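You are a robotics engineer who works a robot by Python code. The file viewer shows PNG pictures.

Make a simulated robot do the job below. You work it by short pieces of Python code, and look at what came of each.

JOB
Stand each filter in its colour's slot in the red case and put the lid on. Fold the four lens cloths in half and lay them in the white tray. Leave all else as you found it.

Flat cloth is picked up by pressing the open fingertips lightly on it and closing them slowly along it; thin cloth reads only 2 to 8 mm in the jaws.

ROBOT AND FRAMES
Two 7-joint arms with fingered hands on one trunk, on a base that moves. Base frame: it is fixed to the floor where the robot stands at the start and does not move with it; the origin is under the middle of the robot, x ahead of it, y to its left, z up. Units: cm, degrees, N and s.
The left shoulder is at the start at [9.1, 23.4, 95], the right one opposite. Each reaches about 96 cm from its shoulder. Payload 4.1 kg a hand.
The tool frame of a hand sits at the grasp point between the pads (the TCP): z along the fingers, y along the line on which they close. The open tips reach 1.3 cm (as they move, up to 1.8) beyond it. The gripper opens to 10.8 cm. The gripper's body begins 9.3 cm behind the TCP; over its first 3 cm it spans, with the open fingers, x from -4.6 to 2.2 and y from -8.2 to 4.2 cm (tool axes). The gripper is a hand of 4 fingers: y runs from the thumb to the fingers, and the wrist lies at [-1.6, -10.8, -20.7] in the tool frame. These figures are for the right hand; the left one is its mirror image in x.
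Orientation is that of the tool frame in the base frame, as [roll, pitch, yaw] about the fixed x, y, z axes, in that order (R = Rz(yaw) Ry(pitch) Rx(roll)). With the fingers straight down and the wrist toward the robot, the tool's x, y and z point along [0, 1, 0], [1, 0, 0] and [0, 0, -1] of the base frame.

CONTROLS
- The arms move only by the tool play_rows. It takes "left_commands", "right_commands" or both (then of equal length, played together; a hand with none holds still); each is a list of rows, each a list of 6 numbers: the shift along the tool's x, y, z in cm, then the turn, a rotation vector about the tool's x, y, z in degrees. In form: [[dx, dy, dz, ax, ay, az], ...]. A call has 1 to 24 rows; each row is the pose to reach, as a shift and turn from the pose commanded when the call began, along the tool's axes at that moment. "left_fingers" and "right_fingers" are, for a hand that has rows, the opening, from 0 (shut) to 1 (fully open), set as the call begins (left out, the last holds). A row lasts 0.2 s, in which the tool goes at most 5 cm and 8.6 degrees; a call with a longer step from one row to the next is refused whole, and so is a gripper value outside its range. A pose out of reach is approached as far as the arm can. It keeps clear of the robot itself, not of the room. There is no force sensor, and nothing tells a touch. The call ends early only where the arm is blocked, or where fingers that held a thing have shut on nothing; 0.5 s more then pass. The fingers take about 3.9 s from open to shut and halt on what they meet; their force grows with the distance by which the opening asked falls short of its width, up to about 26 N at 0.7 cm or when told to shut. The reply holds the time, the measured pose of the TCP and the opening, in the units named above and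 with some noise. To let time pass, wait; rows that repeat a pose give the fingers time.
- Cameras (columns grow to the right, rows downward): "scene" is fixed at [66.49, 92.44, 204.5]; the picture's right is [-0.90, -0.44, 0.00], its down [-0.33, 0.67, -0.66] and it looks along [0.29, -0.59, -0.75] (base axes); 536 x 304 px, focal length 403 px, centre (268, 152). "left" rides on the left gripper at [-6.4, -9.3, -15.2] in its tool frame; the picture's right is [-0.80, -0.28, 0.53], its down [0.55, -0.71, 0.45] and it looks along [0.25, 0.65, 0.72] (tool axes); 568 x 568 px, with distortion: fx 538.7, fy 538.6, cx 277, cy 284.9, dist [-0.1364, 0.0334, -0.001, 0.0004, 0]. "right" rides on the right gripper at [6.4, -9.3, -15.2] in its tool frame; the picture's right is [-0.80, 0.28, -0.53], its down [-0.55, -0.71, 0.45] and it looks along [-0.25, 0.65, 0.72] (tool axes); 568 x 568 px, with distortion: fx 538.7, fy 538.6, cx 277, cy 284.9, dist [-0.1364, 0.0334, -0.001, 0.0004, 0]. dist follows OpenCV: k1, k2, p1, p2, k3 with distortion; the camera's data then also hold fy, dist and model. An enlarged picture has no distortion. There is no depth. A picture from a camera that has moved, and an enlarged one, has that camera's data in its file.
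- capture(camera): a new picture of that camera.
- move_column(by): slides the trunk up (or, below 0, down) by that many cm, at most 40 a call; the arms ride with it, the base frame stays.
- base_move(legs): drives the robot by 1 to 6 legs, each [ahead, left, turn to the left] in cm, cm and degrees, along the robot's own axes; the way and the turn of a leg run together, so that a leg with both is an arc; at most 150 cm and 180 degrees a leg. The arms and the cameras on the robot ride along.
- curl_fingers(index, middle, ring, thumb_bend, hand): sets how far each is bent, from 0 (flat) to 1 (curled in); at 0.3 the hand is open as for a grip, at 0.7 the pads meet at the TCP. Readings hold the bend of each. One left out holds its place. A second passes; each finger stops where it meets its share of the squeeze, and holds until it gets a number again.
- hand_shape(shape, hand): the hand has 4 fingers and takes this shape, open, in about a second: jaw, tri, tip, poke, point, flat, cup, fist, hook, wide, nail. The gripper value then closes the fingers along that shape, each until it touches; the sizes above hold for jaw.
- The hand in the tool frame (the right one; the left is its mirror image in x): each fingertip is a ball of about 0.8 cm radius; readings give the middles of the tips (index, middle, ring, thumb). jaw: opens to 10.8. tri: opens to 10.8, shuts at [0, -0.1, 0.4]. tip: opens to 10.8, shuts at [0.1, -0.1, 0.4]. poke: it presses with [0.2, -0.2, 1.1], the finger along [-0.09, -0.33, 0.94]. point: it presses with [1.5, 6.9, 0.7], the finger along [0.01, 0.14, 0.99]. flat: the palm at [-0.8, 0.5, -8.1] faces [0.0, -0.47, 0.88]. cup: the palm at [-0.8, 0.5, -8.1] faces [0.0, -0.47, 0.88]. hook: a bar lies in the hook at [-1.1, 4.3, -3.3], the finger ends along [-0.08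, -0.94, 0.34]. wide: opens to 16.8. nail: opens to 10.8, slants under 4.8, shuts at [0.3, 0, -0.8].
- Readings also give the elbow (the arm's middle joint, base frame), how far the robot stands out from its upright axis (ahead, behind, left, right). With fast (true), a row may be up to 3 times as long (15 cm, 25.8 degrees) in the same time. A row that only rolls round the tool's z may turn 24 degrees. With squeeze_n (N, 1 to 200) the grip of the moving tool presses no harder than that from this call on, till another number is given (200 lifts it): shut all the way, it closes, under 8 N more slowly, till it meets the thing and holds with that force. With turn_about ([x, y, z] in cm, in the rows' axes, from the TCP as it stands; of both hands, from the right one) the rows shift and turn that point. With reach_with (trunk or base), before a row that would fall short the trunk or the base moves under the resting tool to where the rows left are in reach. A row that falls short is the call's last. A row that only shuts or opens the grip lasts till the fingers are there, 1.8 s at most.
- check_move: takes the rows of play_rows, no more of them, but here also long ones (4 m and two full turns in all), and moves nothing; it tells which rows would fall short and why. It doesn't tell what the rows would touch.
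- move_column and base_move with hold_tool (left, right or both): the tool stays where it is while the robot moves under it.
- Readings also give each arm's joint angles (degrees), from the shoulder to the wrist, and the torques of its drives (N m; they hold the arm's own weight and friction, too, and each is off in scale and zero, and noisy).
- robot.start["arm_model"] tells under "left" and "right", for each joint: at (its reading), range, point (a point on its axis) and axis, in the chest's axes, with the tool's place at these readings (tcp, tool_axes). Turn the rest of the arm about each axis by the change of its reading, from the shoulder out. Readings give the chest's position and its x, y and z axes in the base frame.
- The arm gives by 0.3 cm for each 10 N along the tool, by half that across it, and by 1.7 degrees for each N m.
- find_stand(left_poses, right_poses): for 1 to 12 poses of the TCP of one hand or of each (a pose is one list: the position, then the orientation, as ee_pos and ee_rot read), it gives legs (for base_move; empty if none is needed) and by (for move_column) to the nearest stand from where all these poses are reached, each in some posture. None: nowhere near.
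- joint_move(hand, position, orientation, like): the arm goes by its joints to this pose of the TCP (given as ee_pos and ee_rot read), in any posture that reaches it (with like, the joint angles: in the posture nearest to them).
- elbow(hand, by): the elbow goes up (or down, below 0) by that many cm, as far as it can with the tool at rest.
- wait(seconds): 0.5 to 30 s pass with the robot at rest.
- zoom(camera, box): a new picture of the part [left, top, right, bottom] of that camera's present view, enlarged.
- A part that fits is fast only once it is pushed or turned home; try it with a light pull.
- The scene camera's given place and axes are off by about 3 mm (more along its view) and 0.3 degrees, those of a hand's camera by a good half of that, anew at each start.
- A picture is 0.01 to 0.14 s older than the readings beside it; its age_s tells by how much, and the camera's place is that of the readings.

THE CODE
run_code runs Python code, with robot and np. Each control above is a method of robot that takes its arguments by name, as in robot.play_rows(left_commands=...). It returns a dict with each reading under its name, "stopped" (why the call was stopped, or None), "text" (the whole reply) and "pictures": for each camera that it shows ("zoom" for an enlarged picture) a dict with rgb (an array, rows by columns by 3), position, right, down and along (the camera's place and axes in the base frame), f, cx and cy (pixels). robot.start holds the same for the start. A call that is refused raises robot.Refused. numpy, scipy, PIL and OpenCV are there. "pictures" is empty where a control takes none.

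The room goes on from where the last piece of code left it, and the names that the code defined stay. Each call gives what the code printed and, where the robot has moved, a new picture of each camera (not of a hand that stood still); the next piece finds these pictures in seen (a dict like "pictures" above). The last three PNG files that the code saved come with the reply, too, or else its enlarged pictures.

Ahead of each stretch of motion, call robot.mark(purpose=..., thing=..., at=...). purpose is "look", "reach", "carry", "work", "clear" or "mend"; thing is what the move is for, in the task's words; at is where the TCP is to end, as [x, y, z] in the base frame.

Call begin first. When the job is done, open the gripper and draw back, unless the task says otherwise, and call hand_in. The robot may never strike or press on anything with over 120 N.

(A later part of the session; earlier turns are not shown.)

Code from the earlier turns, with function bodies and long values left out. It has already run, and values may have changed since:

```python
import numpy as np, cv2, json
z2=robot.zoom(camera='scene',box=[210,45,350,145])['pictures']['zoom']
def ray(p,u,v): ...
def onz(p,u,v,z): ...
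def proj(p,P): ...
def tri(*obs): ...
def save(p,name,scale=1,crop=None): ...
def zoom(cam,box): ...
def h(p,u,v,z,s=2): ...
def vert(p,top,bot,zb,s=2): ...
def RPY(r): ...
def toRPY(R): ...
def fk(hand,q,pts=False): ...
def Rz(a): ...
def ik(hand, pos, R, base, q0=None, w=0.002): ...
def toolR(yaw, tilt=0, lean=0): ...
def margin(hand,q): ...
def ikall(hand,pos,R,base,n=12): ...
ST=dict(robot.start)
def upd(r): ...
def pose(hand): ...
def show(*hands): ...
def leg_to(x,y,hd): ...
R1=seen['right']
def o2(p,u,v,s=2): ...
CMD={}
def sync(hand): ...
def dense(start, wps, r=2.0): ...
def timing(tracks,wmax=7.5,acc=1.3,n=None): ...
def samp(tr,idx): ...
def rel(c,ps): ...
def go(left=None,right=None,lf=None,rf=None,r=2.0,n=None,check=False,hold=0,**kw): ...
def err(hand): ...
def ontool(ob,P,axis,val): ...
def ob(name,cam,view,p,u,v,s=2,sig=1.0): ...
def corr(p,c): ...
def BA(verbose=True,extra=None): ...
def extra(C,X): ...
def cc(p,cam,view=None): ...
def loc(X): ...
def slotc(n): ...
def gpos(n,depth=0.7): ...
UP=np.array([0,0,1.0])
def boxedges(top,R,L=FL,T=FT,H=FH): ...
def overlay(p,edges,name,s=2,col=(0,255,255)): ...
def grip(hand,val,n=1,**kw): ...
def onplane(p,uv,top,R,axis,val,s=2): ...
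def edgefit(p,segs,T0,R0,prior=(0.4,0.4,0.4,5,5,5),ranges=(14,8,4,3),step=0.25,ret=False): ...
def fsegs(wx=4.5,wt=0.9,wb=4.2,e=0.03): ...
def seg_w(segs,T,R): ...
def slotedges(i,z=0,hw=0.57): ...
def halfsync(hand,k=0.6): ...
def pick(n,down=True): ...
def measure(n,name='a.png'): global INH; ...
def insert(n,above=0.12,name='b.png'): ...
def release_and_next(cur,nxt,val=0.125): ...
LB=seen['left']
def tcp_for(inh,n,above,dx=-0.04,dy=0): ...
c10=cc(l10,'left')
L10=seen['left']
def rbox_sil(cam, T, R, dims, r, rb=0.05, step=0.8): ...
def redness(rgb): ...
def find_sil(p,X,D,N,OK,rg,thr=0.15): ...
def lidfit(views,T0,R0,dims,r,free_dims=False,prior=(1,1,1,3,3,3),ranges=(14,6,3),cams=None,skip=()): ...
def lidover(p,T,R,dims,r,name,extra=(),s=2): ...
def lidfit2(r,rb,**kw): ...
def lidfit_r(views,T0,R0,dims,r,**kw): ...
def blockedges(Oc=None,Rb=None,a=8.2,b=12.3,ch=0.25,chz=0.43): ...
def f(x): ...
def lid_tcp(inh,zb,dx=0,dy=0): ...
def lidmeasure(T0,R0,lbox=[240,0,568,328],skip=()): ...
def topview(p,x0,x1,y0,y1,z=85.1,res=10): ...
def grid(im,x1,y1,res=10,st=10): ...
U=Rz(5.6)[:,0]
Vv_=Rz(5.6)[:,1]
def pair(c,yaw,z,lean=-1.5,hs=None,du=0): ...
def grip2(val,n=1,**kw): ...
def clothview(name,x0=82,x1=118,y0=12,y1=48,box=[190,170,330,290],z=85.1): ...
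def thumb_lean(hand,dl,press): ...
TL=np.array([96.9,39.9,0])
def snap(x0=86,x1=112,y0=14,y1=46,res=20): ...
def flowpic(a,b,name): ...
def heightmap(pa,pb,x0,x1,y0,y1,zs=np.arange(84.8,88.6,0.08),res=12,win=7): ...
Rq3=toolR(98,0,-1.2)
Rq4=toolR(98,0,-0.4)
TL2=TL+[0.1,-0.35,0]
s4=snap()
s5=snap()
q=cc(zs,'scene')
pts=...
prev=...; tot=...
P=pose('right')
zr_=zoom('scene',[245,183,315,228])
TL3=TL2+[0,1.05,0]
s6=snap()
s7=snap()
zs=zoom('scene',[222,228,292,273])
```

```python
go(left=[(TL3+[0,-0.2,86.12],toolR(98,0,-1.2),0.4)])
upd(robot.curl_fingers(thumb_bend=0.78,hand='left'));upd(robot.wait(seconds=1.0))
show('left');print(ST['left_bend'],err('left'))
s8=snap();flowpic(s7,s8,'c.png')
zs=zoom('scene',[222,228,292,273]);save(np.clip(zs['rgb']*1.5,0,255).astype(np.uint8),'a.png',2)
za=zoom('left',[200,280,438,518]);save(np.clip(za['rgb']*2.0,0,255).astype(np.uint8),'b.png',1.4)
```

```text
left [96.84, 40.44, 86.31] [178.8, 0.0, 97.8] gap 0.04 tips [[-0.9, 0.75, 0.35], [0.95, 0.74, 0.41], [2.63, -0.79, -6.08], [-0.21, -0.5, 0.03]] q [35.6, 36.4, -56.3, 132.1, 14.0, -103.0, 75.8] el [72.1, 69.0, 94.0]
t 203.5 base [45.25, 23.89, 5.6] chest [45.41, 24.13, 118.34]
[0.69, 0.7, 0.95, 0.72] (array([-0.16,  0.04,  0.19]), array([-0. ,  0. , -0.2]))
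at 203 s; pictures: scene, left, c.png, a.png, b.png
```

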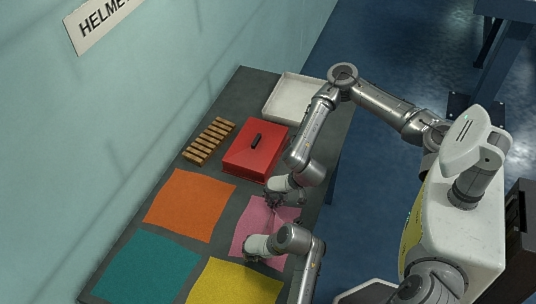

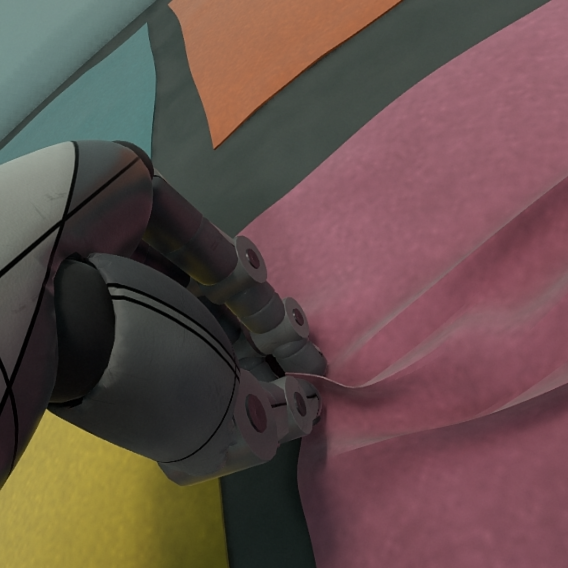

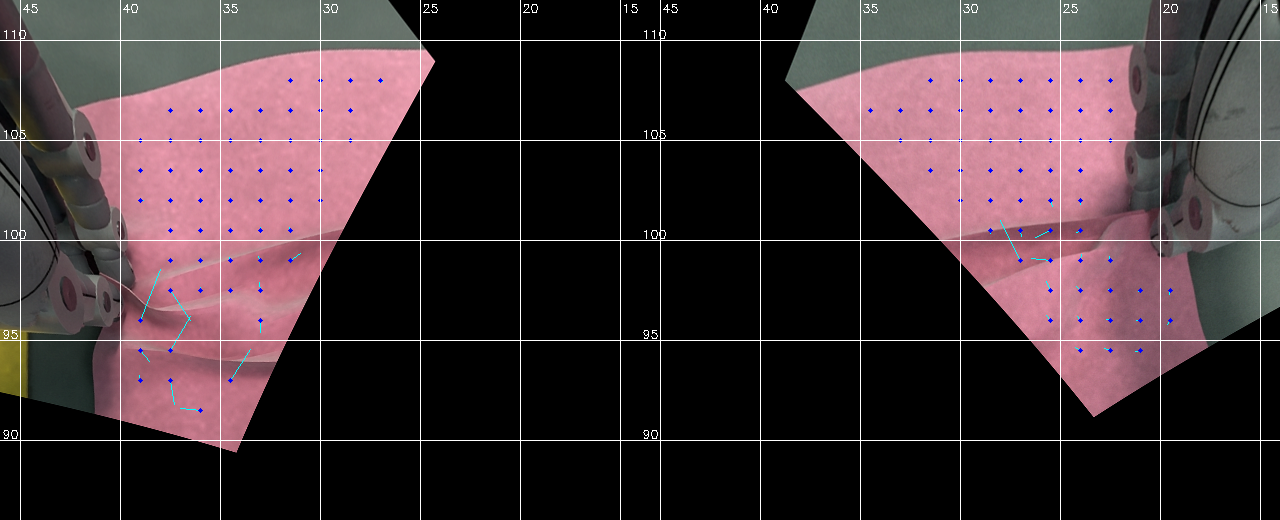

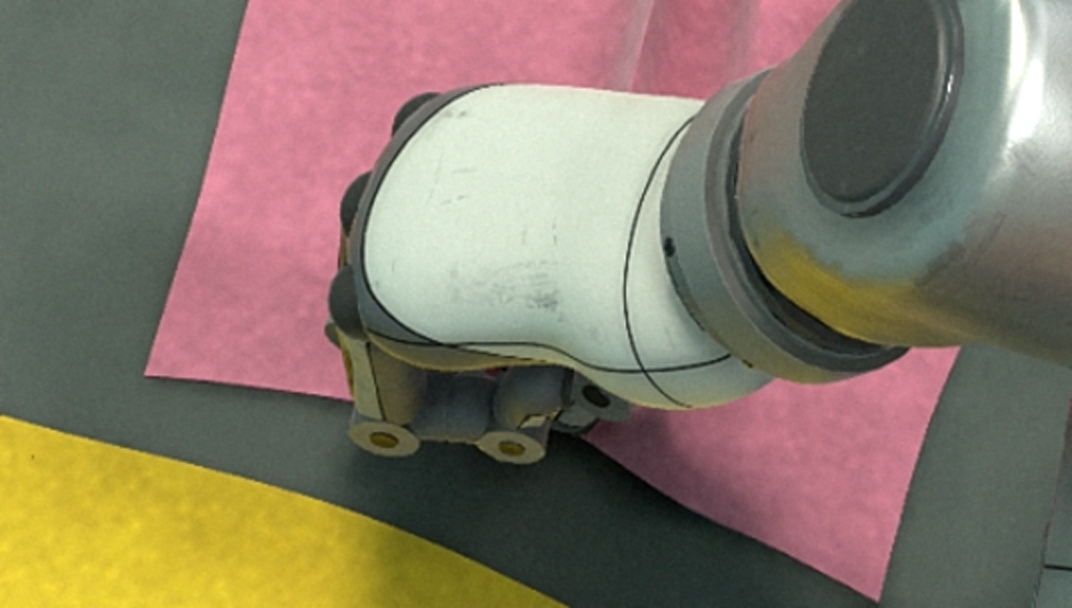

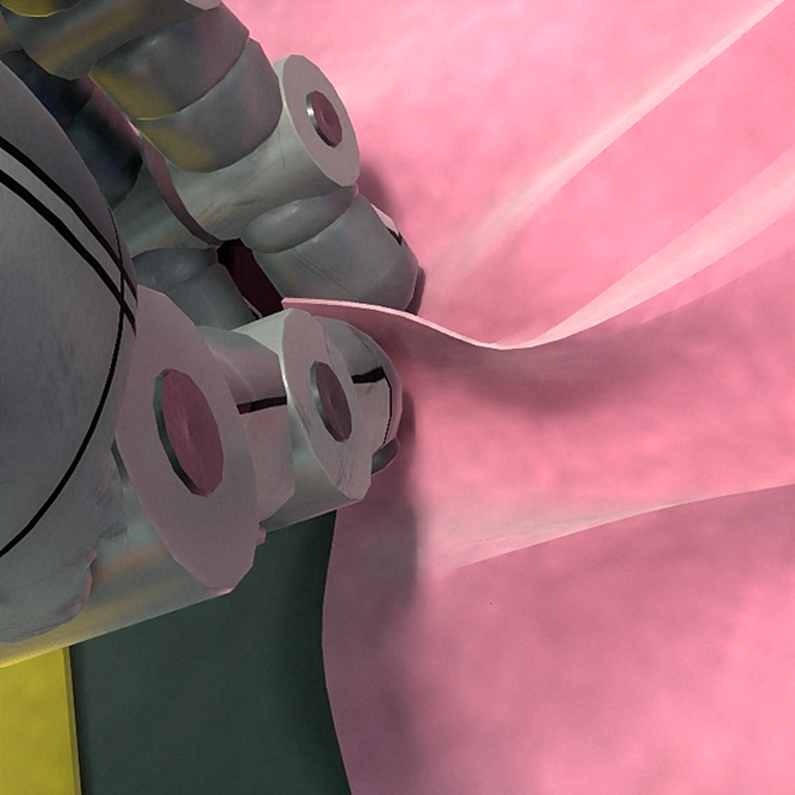

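```python
robot.mark(purpose='work',thing='pink lens cloth',at=[97,40,99])
pl,Rl_=CMD['left'];pr,Rr_=CMD['right'];Rq0=toolR(98)
go(left=[(pl+2*UP,Rq0,0.6,0),(pl+[1,0,13],Rq0,1.5)],right=[(pr+2*UP,Rq0,0.6,0),(pr+[1,0,13],Rq0,1.5)]);show('left','right')
zs=zoom('scene',[200,160,330,270]);save(np.clip(zs['rgb']*1.2,0,255).astype(np.uint8),'a.png',2.2)
```

```text
left [98.01, 40.43, 99.14] [-179.9, -0.1, 97.8] gap 0.07 tips [[-1.02, 1.29, 0.66], [1.05, 0.83, 0.41], [2.63, -0.79, -6.08], [-0.32, 0.01, -0.01]] q [56.6, 44.5, -53.4, 138.8, 40.9, -110.1, 87.5] el [79.9, 71.3, 106.9]
right [101.35, 20.01, 99.24] [-179.8, 0.1, 98.1] gap 0.43 tips [[1.0, 1.16, 0.65], [-0.95, 1.27, 0.62], [-2.68, -0.77, -5.98], [0.13, -0.5, 0.21]] q [88.9, 56.3, -77.0, 118.7, -118.8, 78.1, -96.5] el [90.1, -15.7, 126.9]
t 206.9 base [45.25, 23.89, 5.6] chest [45.64, 24.16, 118.36]
at 207 s; pictures: scene, right, left, a.png
```

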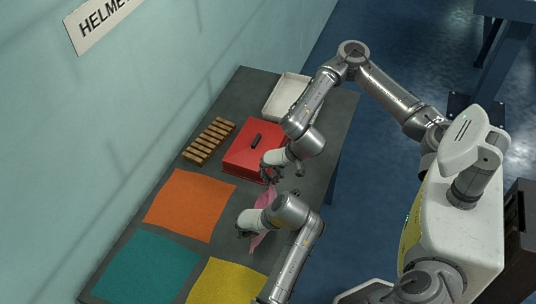

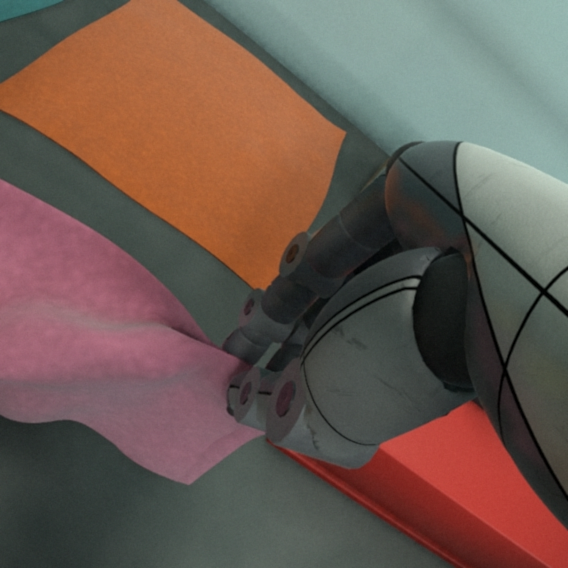

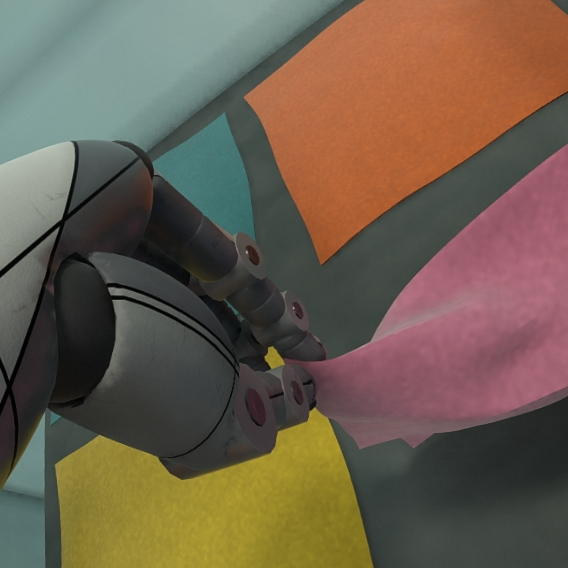

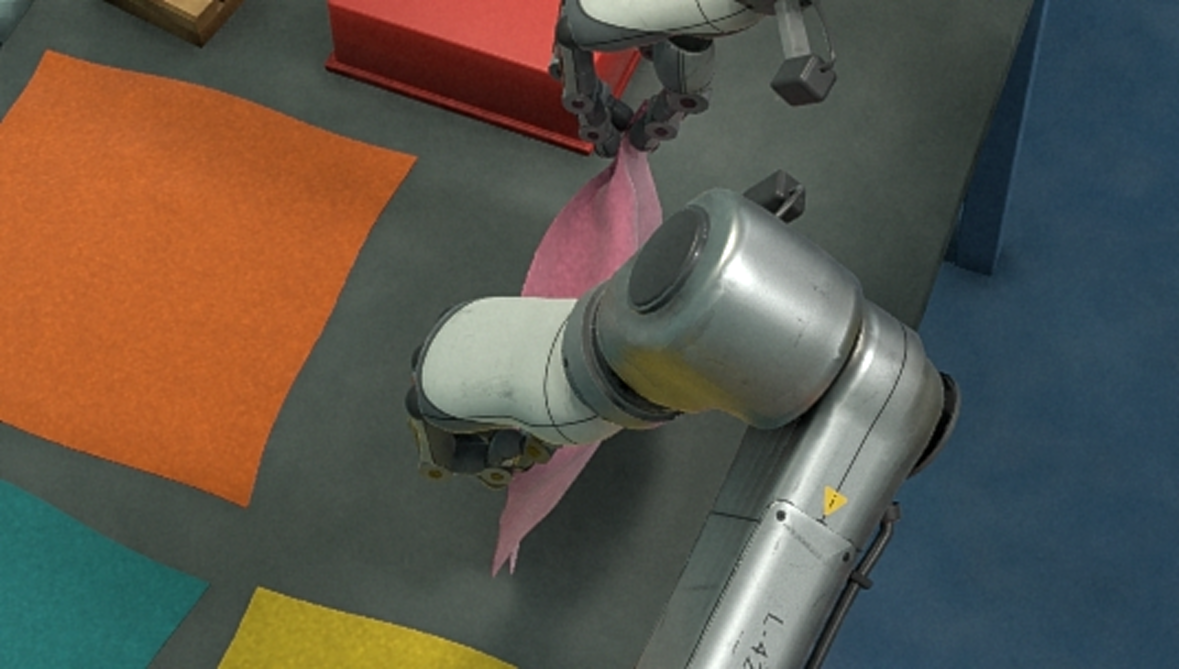

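```python
Lq=cc(seen['left'],'left');Rq_=cc(seen['right'],'right');q=cc(zs,'scene')
for a in [(360,448),(414,448)]:
    for b in [(494,576),(512,574)]: print(a,b,tri((Lq,*a),o2(q,*b,2.2)))
za=zoom('left',[268,130,568,470]);zb=zoom('right',[0,160,300,500])
save(np.clip(np.hstack([za['rgb'],zb['rgb']])*1.7,0,255).astype(np.uint8),'a.png',1.3)
P=pose('left');print([(P[0]+P[1]@np.array(t)).round(2) for t in ST['left_fingertips']])
# tray rim from earlier pictures
cl=cc(L10,'left');s2c=cc(z2,'scene');r1=cc(R1,'right')
print('tray',tri((cl,441,92),(s2c,419,111)),tri((cl,172,131),(s2c,281,81)),tri((cl,298,1),(s2c,419,111)),tri((cl,441,92),(s2c,360,243)),tri((cl,172,131),(s2c,211,205)))
save(L10,'b.png',1.5);save(z2,'c.png',2)
```

```text
(360, 448) (494, 576) (array([98.94, 42.23, 88.85]), [0.01, 0.01])
(360, 448) (512, 574) (array([98.32, 41.96, 89.57]), [0.34, 0.34])
(414, 448) (494, 576) (array([99.63, 40.58, 84.9 ]), [0.41, 0.41])
(414, 448) (512, 574) (array([98.98, 40.36, 85.72]), [0.04, 0.04])
[array([99.43, 39.6 , 98.48]), array([98.69, 41.58, 98.73]), array([ 96.88,  42.92, 105.23]), array([98.06, 40.11, 99.15])]
tray (array([104.74, -30.99,  85.65]), [14.0, 14.0]) (array([138.59, -71.23,  68.65]), [0.35, 0.35]) (array([111.54, -74.67,  66.35]), [2.2, 2.2]) (array([106.81, -31.07,  71.85]), [3.71, 3.71]) (array([119.71, -12.86,  93.82]), [2.43, 2.43])
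at 207 s; pictures: a.png, b.png, c.png
```

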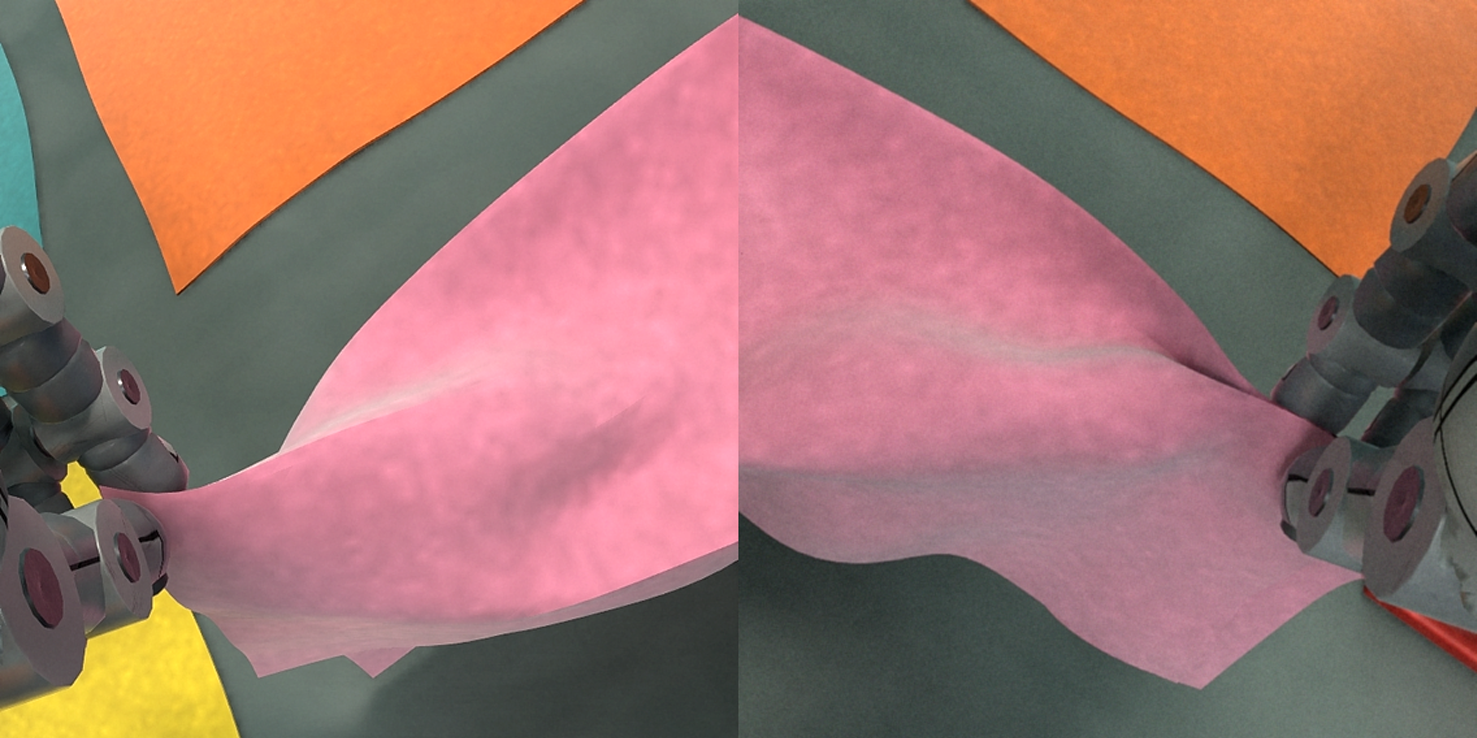

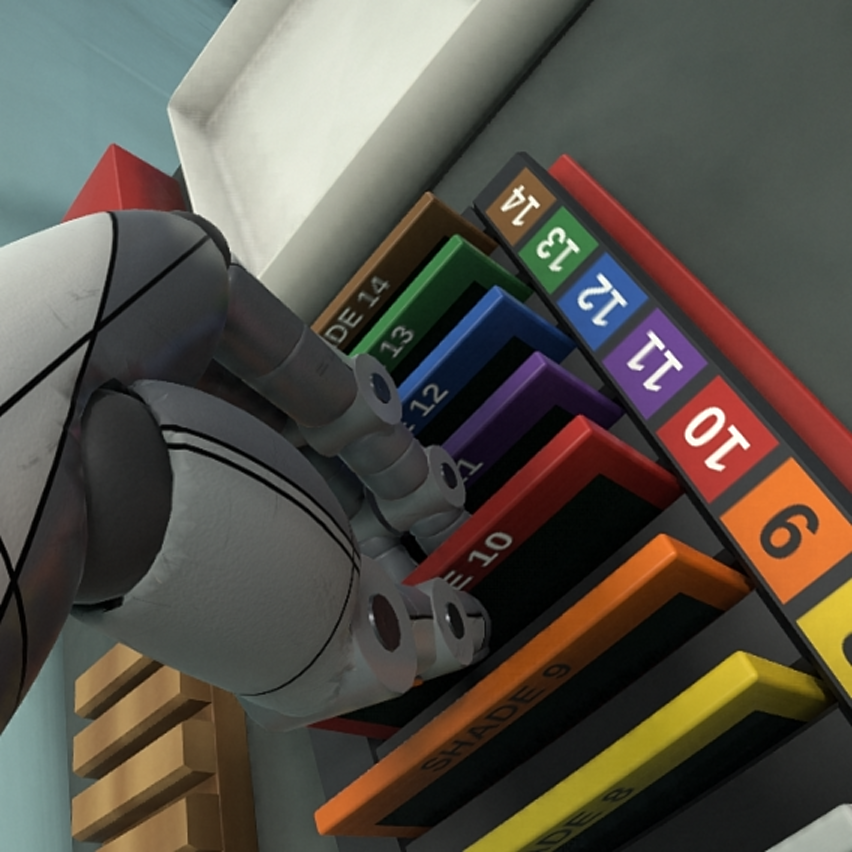

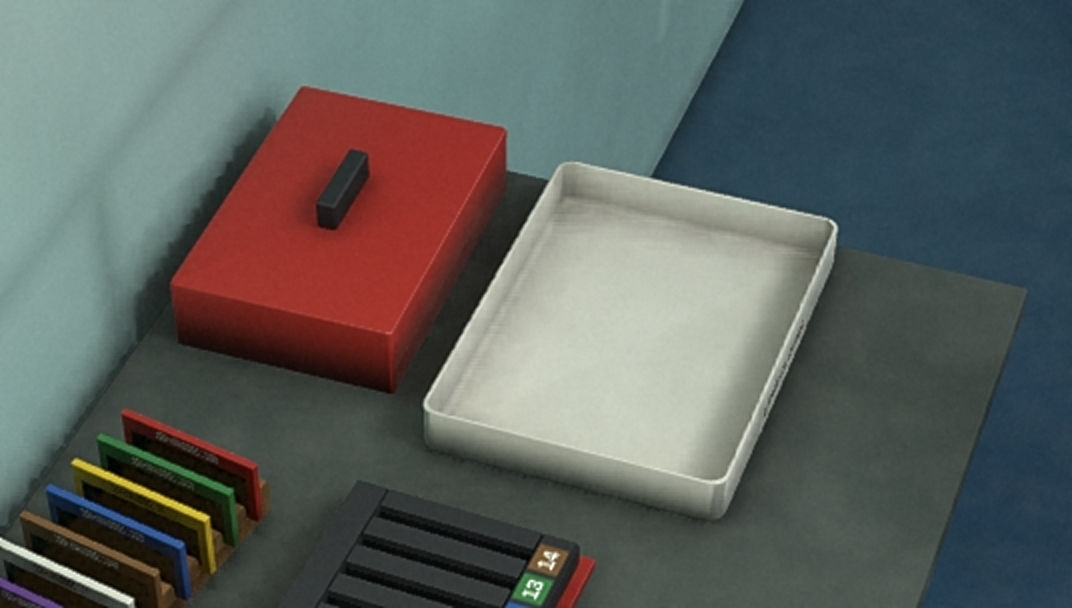

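```python
cb=cc(LB,'left')
print('tray',tri((cb,521,37),(s2c,360,243)),tri((cb,160,126),(s2c,281,81)),tri((c10,*o2(c10,755,20)[1:]),(s2c,360,243)))
rim=[onz(s2c,*uv,88.3) for uv in [(214,200),(275,85),(290,82),(412,108),(416,118),(366,236),(352,242),(220,207)]];print(np.array(rim))
TC=np.array([115.7,-34.15,85.3]);TY=5.1;Rt_=Rz(TY)
bt=TC-62*U+0.8*Vv_;print(bt)
def trayp(u,v,H): return TC+Rt_@np.array([u,v,H])
# hands, relative to the base, so that they stand over the tray after the drive
b0=np.r_[ST['robot x, y, heading'][:2],0];shift=b0-np.r_[bt[:2],0]
W=10.7
A=trayp(6.5,0.8+W,23.5)+shift;B=trayp(6.5,0.8-W,23.5)+shift;Rt0=toolR(90+TY);print(A,B)
robot.mark(purpose='carry',thing='pink lens cloth',at=list(map(float,trayp(-5,0.8+W,1.7))))
pl,Rl_=CMD['left'];pr,Rr_=CMD['right']
go(left=[(pl+[3,0.2,5],Rl_,2.0,3),(A,Rt0,2.0)],right=[(pr+[3,-0.2,5],Rr_,2.0,3),(B,Rt0,2.0)]);show('left','right')
```

```text
tray (array([103.48, -19.59,  89.1 ]), [0.27, 0.27]) (array([127.83, -47.26,  88.54]), [0.09, 0.09]) (array([103.69, -20.27,  88.19]), [0.11, 0.11])
[[125.14 -19.14  88.3 ]
 [128.29 -46.28  88.3 ]
 [126.52 -47.94  88.3 ]
 [107.41 -50.02  88.3 ]
 [106.05 -48.07  88.3 ]
 [103.39 -21.6   88.3 ]
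 [104.65 -19.72  88.3 ]
 [123.75 -18.22  88.3 ]]
[ 53.92 -39.4   85.3 ]
[112.48  41.18 108.8 ] [114.39  19.86 108.8 ]
left [112.4, 41.21, 108.83] [-179.9, -0.1, 95.3] gap 0.07 tips [[-1.02, 1.29, 0.66], [1.05, 0.83, 0.41], [2.63, -0.79, -6.08], [-0.32, 0.01, -0.01]] q [76.6, 46.9, -55.8, 111.6, 55.7, -93.7, 73.5] el [84.0, 69.4, 118.7]
right [114.32, 19.96, 108.82] [179.9, 0.1, 95.3] gap 0.43 tips [[1.0, 1.16, 0.65], [-0.95, 1.27, 0.62], [-2.68, -0.77, -5.98], [0.13, -0.5, 0.21]] q [94.7, 54.0, -73.6, 91.5, -108.2, 75.4, -118.9] el [90.5, -13.4, 129.9]
t 210.0 base [45.25, 23.89, 5.6] chest [45.72, 24.16, 118.1]
at 210 s; pictures: scene, right, left
```

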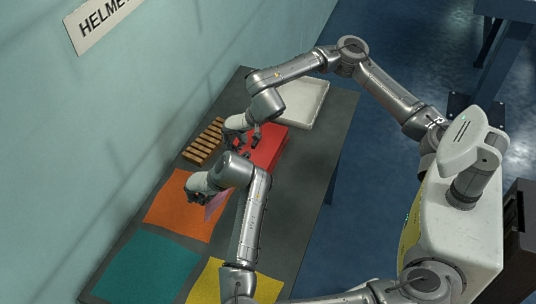

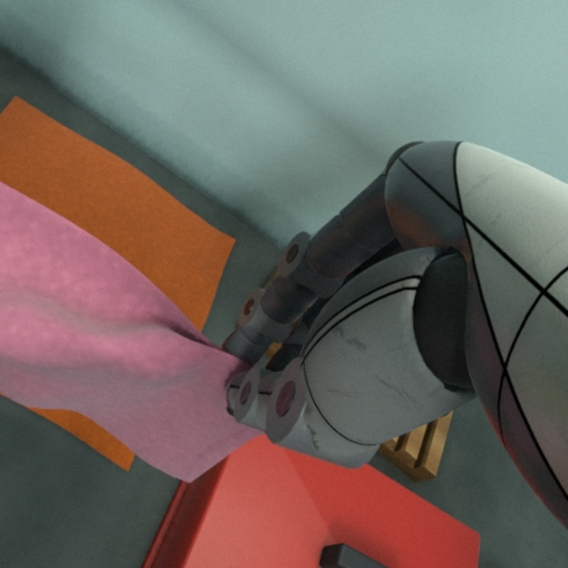

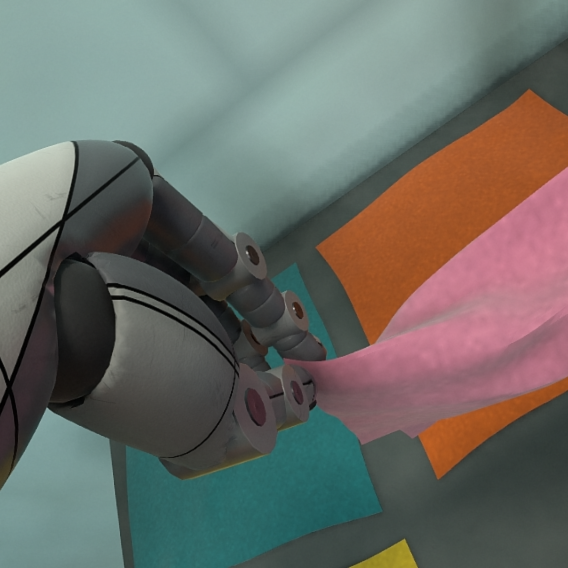

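```python
r=upd(robot.base_move(legs=[leg_to(bt[0],bt[1],5.6)]));show('left','right');sync('left');sync('right')
zs=zoom('scene',[235,30,350,140]);save(np.clip(zs['rgb']*1.1,0,255).astype(np.uint8),'a.png',2)
for hd in('left','right'): print(Rt_.T@(CMD[hd][0]-TC))
```

```text
left [121.26, -22.84, 108.81] [180.0, 0.0, 95.3] gap 0.07 tips [[-1.02, 1.29, 0.66], [1.05, 0.83, 0.41], [2.63, -0.79, -6.08], [-0.32, 0.01, -0.01]] q [76.6, 46.9, -55.9, 111.6, 55.7, -93.6, 73.6] el [92.9, 5.3, 118.7]
right [123.1, -44.1, 108.84] [179.9, 0.2, 95.3] gap 0.43 tips [[1.0, 1.16, 0.65], [-0.95, 1.27, 0.62], [-2.68, -0.77, -5.98], [0.13, -0.5, 0.21]] q [94.7, 54.1, -73.6, 91.6, -108.3, 75.3, -118.8] el [99.2, -77.6, 129.9]
t 214.0 base [53.74, -39.96, 5.7] chest [54.51, -39.83, 118.09]
[ 6.54 10.77 23.51]
[  6.49 -10.57  23.54]
at 214 s; pictures: scene, right, left, a.png
```

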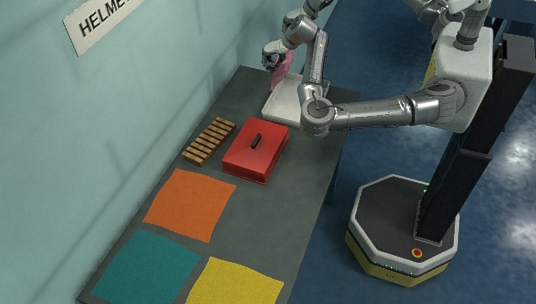

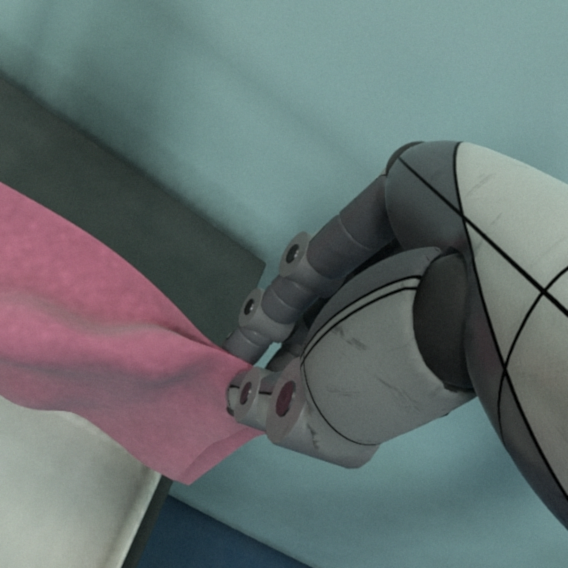

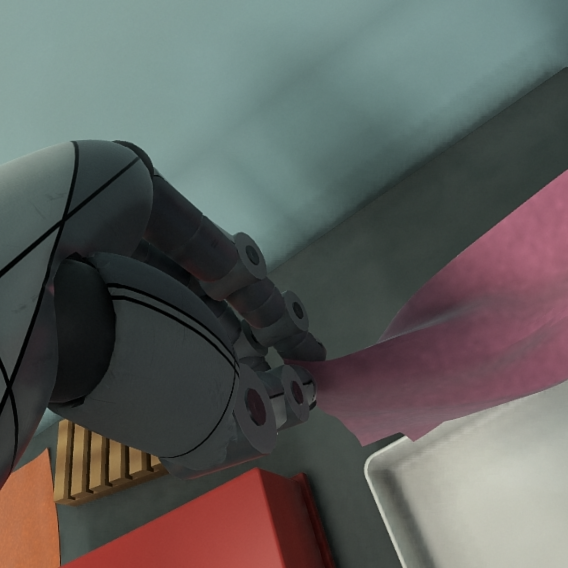

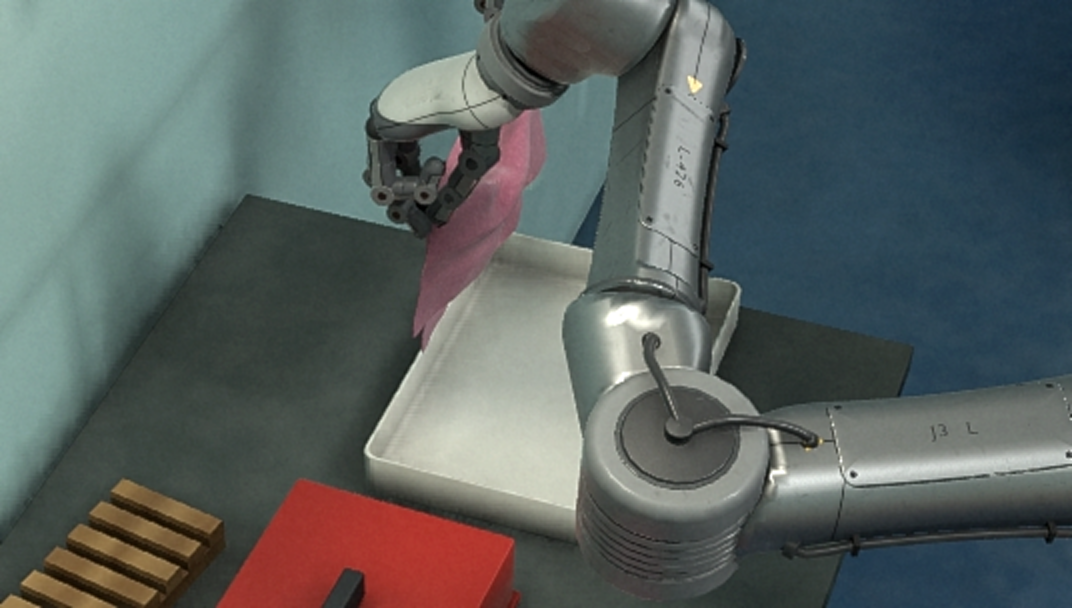

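```python
def traypath(pts,v0=0.8,W=10.7,R=None):
    R=Rt0 if R is None else R
    return [[(trayp(p[0],v0+s*W,p[1]),R if len(p)<5 else toolR(90+TY,0,p[4]),*p[2:4]) for p in pts] for s in(1,-1)]
a,b=traypath([(7.6,15.2,2.5,1.5),(6.2,12.1,1.3,1.0),(0.6,7.0,1.3)])
go(left=a,right=b);show('left','right')
zs=zoom('scene',[235,30,350,140]);save(np.clip(zs['rgb']*1.1,0,255).astype(np.uint8),'a.png',2)
```

```text
left [115.25, -22.7, 92.25] [180.0, -0.1, 95.3] gap 0.07 tips [[-1.02, 1.29, 0.66], [1.05, 0.83, 0.41], [2.63, -0.79, -6.08], [-0.32, 0.01, -0.01]] q [59.0, 47.1, -64.5, 122.0, 36.1, -88.6, 82.0] el [88.7, 8.0, 108.1]
right [117.17, -44.01, 92.23] [179.8, 0.2, 95.3] gap 0.43 tips [[1.0, 1.16, 0.65], [-0.95, 1.27, 0.62], [-2.68, -0.77, -5.98], [0.13, -0.5, 0.21]] q [82.8, 51.4, -80.0, 105.6, -125.9, 71.5, -100.0] el [100.3, -78.2, 122.1]
t 217.8 base [53.74, -39.94, 5.7] chest [54.49, -39.92, 118.12]
at 218 s; pictures: scene, right, left, a.png
```

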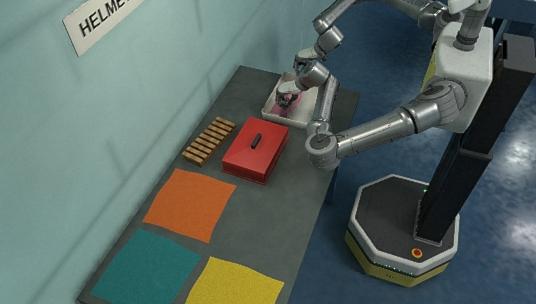

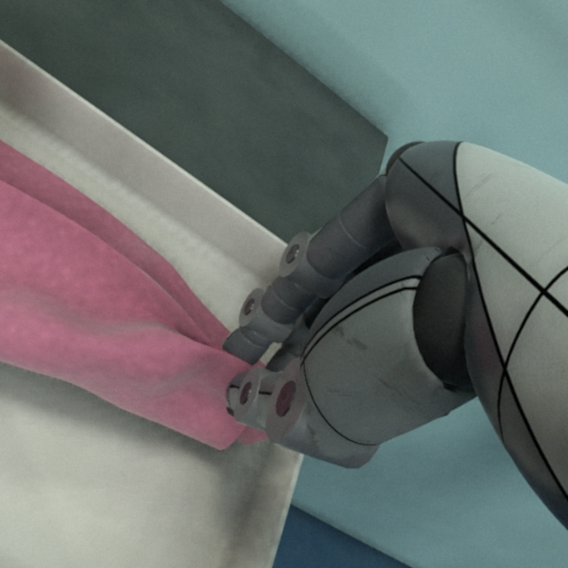

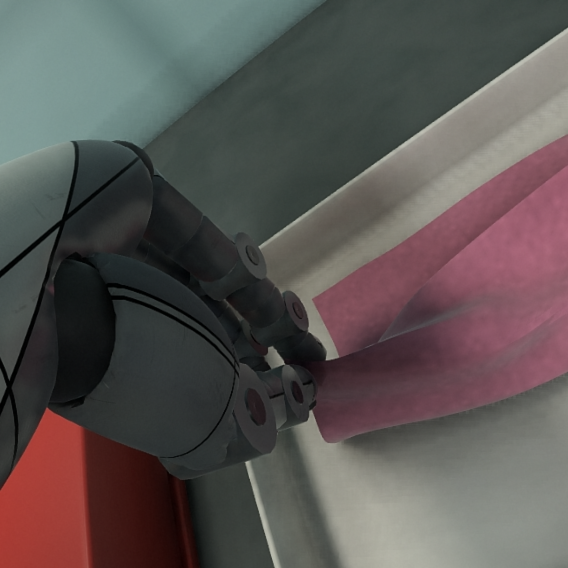

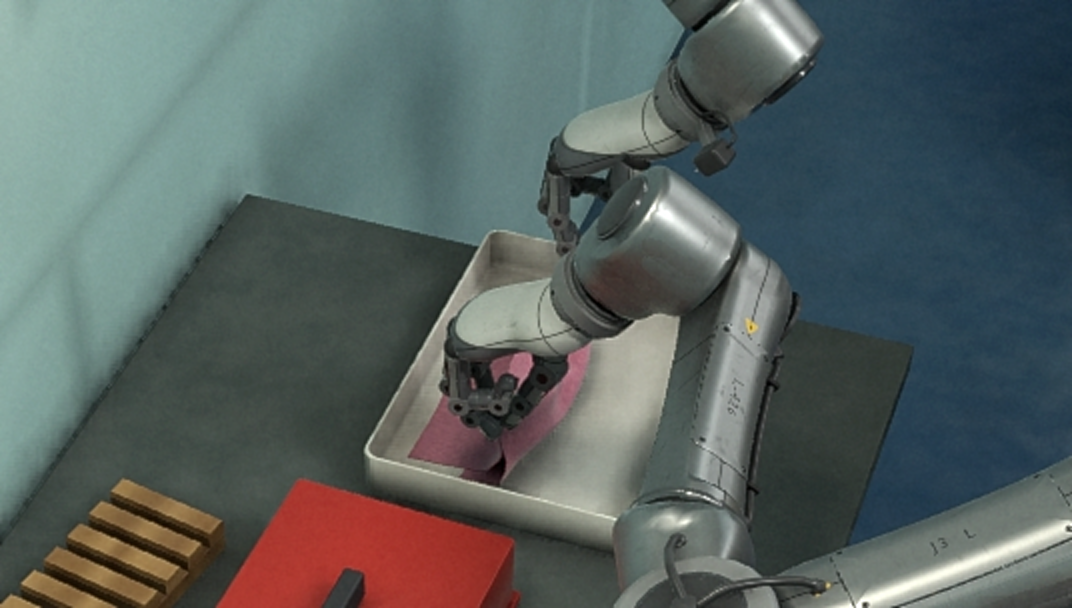

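```python
import inspect
show('left','right')
print({k:v for k,v in ST.items() if k not in ('text','pictures')})
p=robot.capture(camera='left')['pictures']['left']; save(p,'l.png',1.5)
p=robot.capture(camera='right')['pictures']['right']; save(p,'r.png',1.5)
p=robot.capture(camera='scene')['pictures']['scene']; save(p,'s.png',2)
```

```text
left [115.25, -22.7, 92.25] [180.0, -0.1, 95.3] gap 0.07 tips [[-1.02, 1.29, 0.66], [1.05, 0.83, 0.41], [2.63, -0.79, -6.08], [-0.32, 0.01, -0.01]] q [59.0, 47.1, -64.5, 122.0, 36.1, -88.6, 82.0] el [88.7, 8.0, 108.1]
right [117.17, -44.01, 92.23] [179.8, 0.2, 95.3] gap 0.43 tips [[1.0, 1.16, 0.65], [-0.95, 1.27, 0.62], [-2.68, -0.77, -5.98], [0.13, -0.5, 0.21]] q [82.8, 51.4, -80.0, 105.6, -125.9, 71.5, -100.0] el [100.3, -78.2, 122.1]
t 217.8 base [53.74, -39.94, 5.7] chest [54.49, -39.92, 118.12]
{'stopped': None, 't': 217.8, 'left_ee_pos': [115.25, -22.7, 92.25], 'left_ee_rot': [180.0, -0.1, 95.3], 'left_finger_gap': 0.07, 'left_shape': 'fingers', 'left_bend': [0.64, 0.7, 0.95, 0.73], 'left_fingertips': [[-1.02, 1.29, 0.66], [1.05, 0.83, 0.41], [2.63, -0.79, -6.08], [-0.32, 0.01, -0.01]], 'left_joint angles': [59.0, 47.1, -64.5, 122.0, 36.1, -88.6, 82.0], 'left_joint torques': [18.99, 7.55, 9.88, 2.96, -1.8, 0.22, 0.03], 'left_elbow': [88.7, 8.0, 108.1], 'right_ee_pos': [117.17, -44.01, 92.23], 'right_ee_rot': [179.8, 0.2, 95.3], 'right_finger_gap': 0.43, 'right_shape': 'fingers', 'right_bend': [0.64, 0.66, 0.95, 0.72], 'right_fingertips': [[1.0, 1.16, 0.65], [-0.95, 1.27, 0.62], [-2.68, -0.77, -5.98], [0.13, -0.5, 0.21]], 'right_joint angles': [82.8, 51.4, -80.0, 105.6, -125.9, 71.5, -100.0], 'right_joint torques': [22.86, 5.51, 9.76, 0.91, 0.05, 0.01, -0.13], 'right_elbow': [100.3, -78.2, 122.1], 'trunk travel left (down, up)':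 [-68.8, 25.2], 'robot x, y, heading': [53.74, -39.94, 5.7], 'stands out': [68.0, 29.0, 51.0, 50.0], 'chest position': [54.49, -39.92, 118.12], 'chest axes': [[0.9953, 0.0971, -0.0046], [-0.0971, 0.9953, 0.0], [0.0045, 0.0004, 1.0]], 'arm_model': {'left': {'at': [75.04, 62.97, -22.51, 113.64, 74.9, -112.76, 54.66], 'range': [[-66.0, 170.0], [-23.0, 147.0], [-147.0, 147.0], [2.0, 144.0], [-164.0, 164.0], [-115.0, 115.0], [-172.0, 172.0]], 'point': [[6.6, 16.56, 0.06], [8.7, 23.44, 1.61], [16.44, 31.92, 2.1], [36.07, 50.13, 5.48], [40.64, 43.68, 13.17], [49.09, 30.57, 30.58], [52.43, 30.57, 26.21]], 'axis': [[0.0013, -0.9553, -0.2956], [0.2542, -0.2856, 0.924], [-0.6736, -0.7379, -0.0427], [0.5439, -0.4556, -0.7047], [-0.1885, 0.752, -0.6317], [-0.6478, -0.5786, -0.4956], [-0.6077, 0.0002, 0.7942]], 'slides': [False, False, False, False, False, False, False], 'tcp': [60.07, 28.95, 9.97], 'tool_axes': [[0.0, 1.0, -0.0003], [1.0, 0.0, 0.0074], [0.0074, -0.0003, -1.0]]}, 'right': {'at': [100.21, 70.68, -63.35, 87.52, -94.55, 85.79, -139.72], 'range': [[-66.0, 170.0], [-23.0, 147.0], [-147.0, 147.0], [2.0, 144.0], [-164.0, 164.0], [-115.0, 115.0], [-172.0, 172.0]], 'point': [[6.6, -16.57, 0.06], [8.73, -23.17, 2.51], [15.44, -31.63, 6.43], [33.07, -49.25, 16.78], [41.7, -44.86, 22.06], [52.96, -25.44, 28.57], [56.29, -25.44, 24.19]], 'axis': [[-0.0013, -0.9554, 0.2955], [0.1812, -0.2908, -0.9395], [0.5841, -0.7367, 0.3407], [-0.5168, -0.0139, 0.856], [0.6506, 0.6435, 0.4033], [-0.5137, 0.764, -0.3905], [0.6056, 0.0005, -0.7958]], 'slides': [False, False, False, False, False, False, False], 'tcp': [63.88, -23.8, 7.93], 'tool_axes': [[0.001, 1.0, 0.0013], [1.0, -0.001, 0.0047], [0.0047, 0.0013, -1.0]]}}, "left joints allow a turn about the tool's z of": [240.0, -90.0], "right joints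 allow a turn about the tool's z of": [300.0, -40.0], 'stopped in row 1 (right hand)': 'the held thing left the tool; the commanded pose is now the measured one', 'stopped in row 1 (left hand)': 'the held thing left the tool; the commanded pose is now the measured one'}
at 218 s; pictures: l.png, r.png, s.png
```

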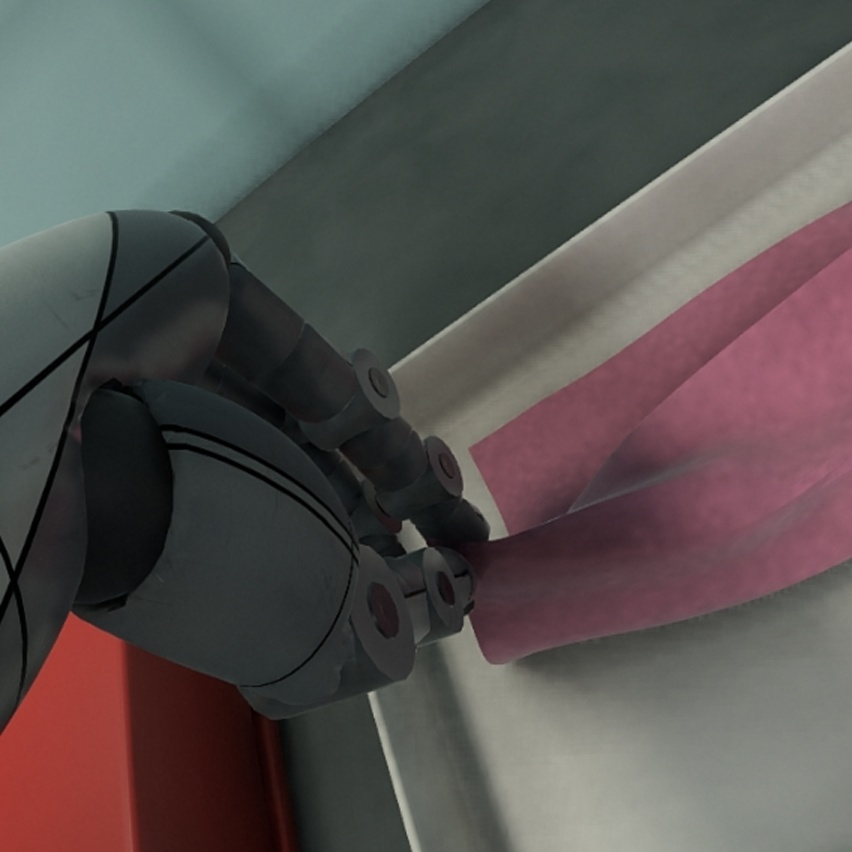

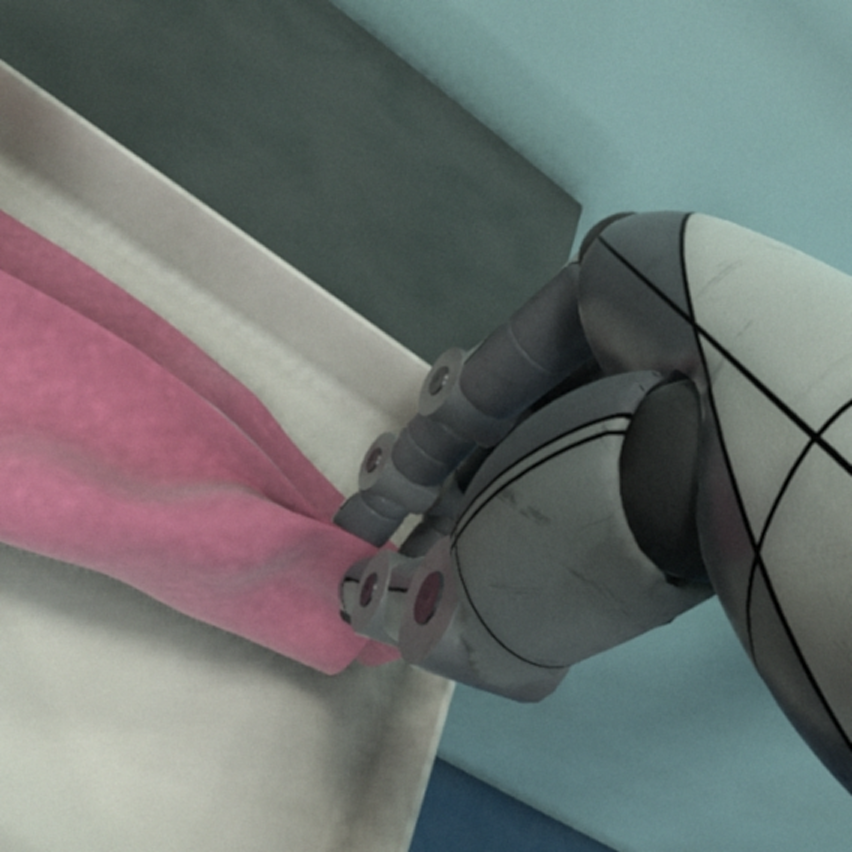

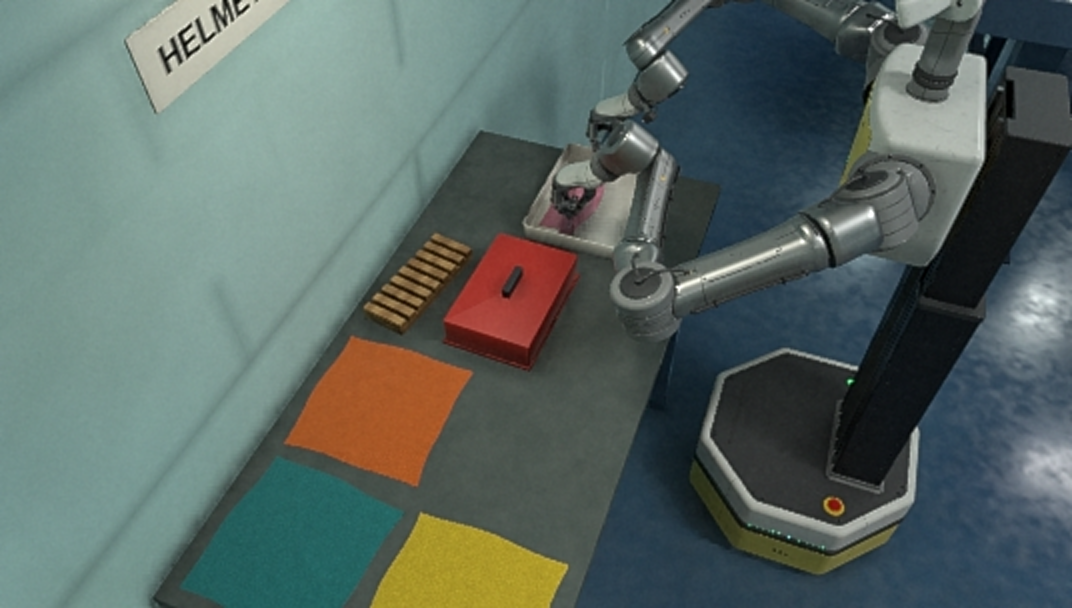

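```python
a,b=traypath([(-5.0,1.8,1.3)])
robot.mark(purpose='carry',thing='pink lens cloth',at=[float(x) for x in b[-1][0]])
r=go(left=a,right=b)
show('left','right');print(err('left'),err('right'))
```

```text
left [109.73, -23.19, 87.15] [180.0, -0.1, 95.3] gap 0.07 tips [[-1.02, 1.29, 0.66], [1.05, 0.83, 0.41], [2.63, -0.79, -6.08], [-0.32, 0.01, -0.01]] q [52.1, 47.2, -69.3, 128.5, 26.9, -90.1, 87.1] el [86.1, 8.9, 104.5]
right [111.6, -44.51, 87.08] [179.8, 0.2, 95.2] gap 0.43 tips [[0.97, 1.35, 0.59], [-0.95, 1.27, 0.62], [-2.68, -0.77, -5.98], [0.13, -0.5, 0.21]] q [78.1, 50.4, -82.4, 114.8, -134.2, 75.0, -90.1] el [100.1, -78.6, 119.1]
t 219.6 base [53.74, -39.94, 5.7] chest [54.44, -39.91, 118.21]
(array([ 0.03, -0.05,  0.05]), array([0.1 , 0.01, 0.2 ])) (array([ 0.  , -0.05, -0.02]), array([-0.18, -0.22,  0.1 ]))
at 220 s; pictures: scene, right, left
```

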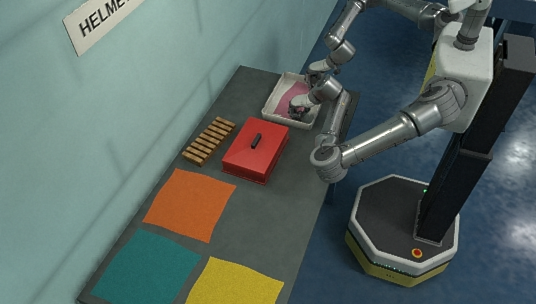

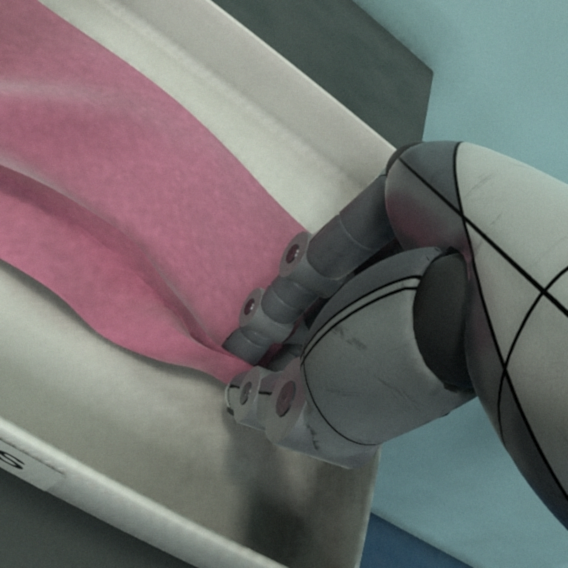

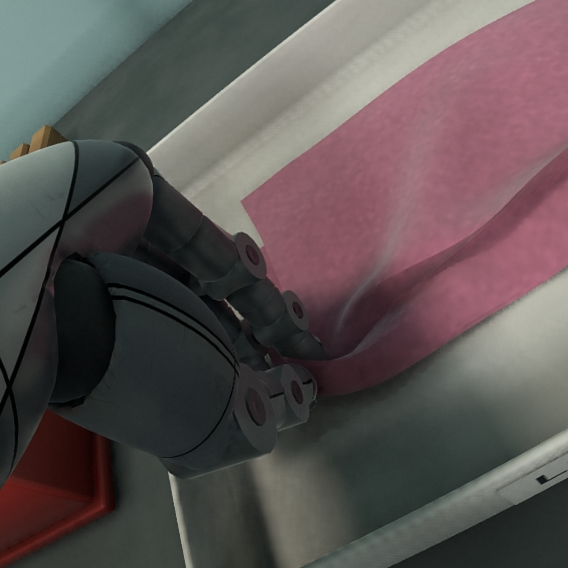

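```python
s=zoom('scene',[255,65,335,135]);save(s,'s.png',1.5)
def trayview(name,z=85.6):
    x0,x1,y0,y1=100,131,-52,-16
    s=zoom('scene',[250,60,340,140]);ims=[grid(topview(cc(s,'scene'),x0,x1,y0,y1,z=z,res=14),x1,y1,14,5)]
    for hd in('left','right'):
        p=cc(robot.capture(camera=hd)['pictures'][hd],hd);ims.append(grid(topview(p,x0,x1,y0,y1,z=z,res=14),x1,y1,14,5))
    save(np.hstack(ims),name)
trayview('t.png')
```

```text
at 220 s; pictures: s.png, t.png
```

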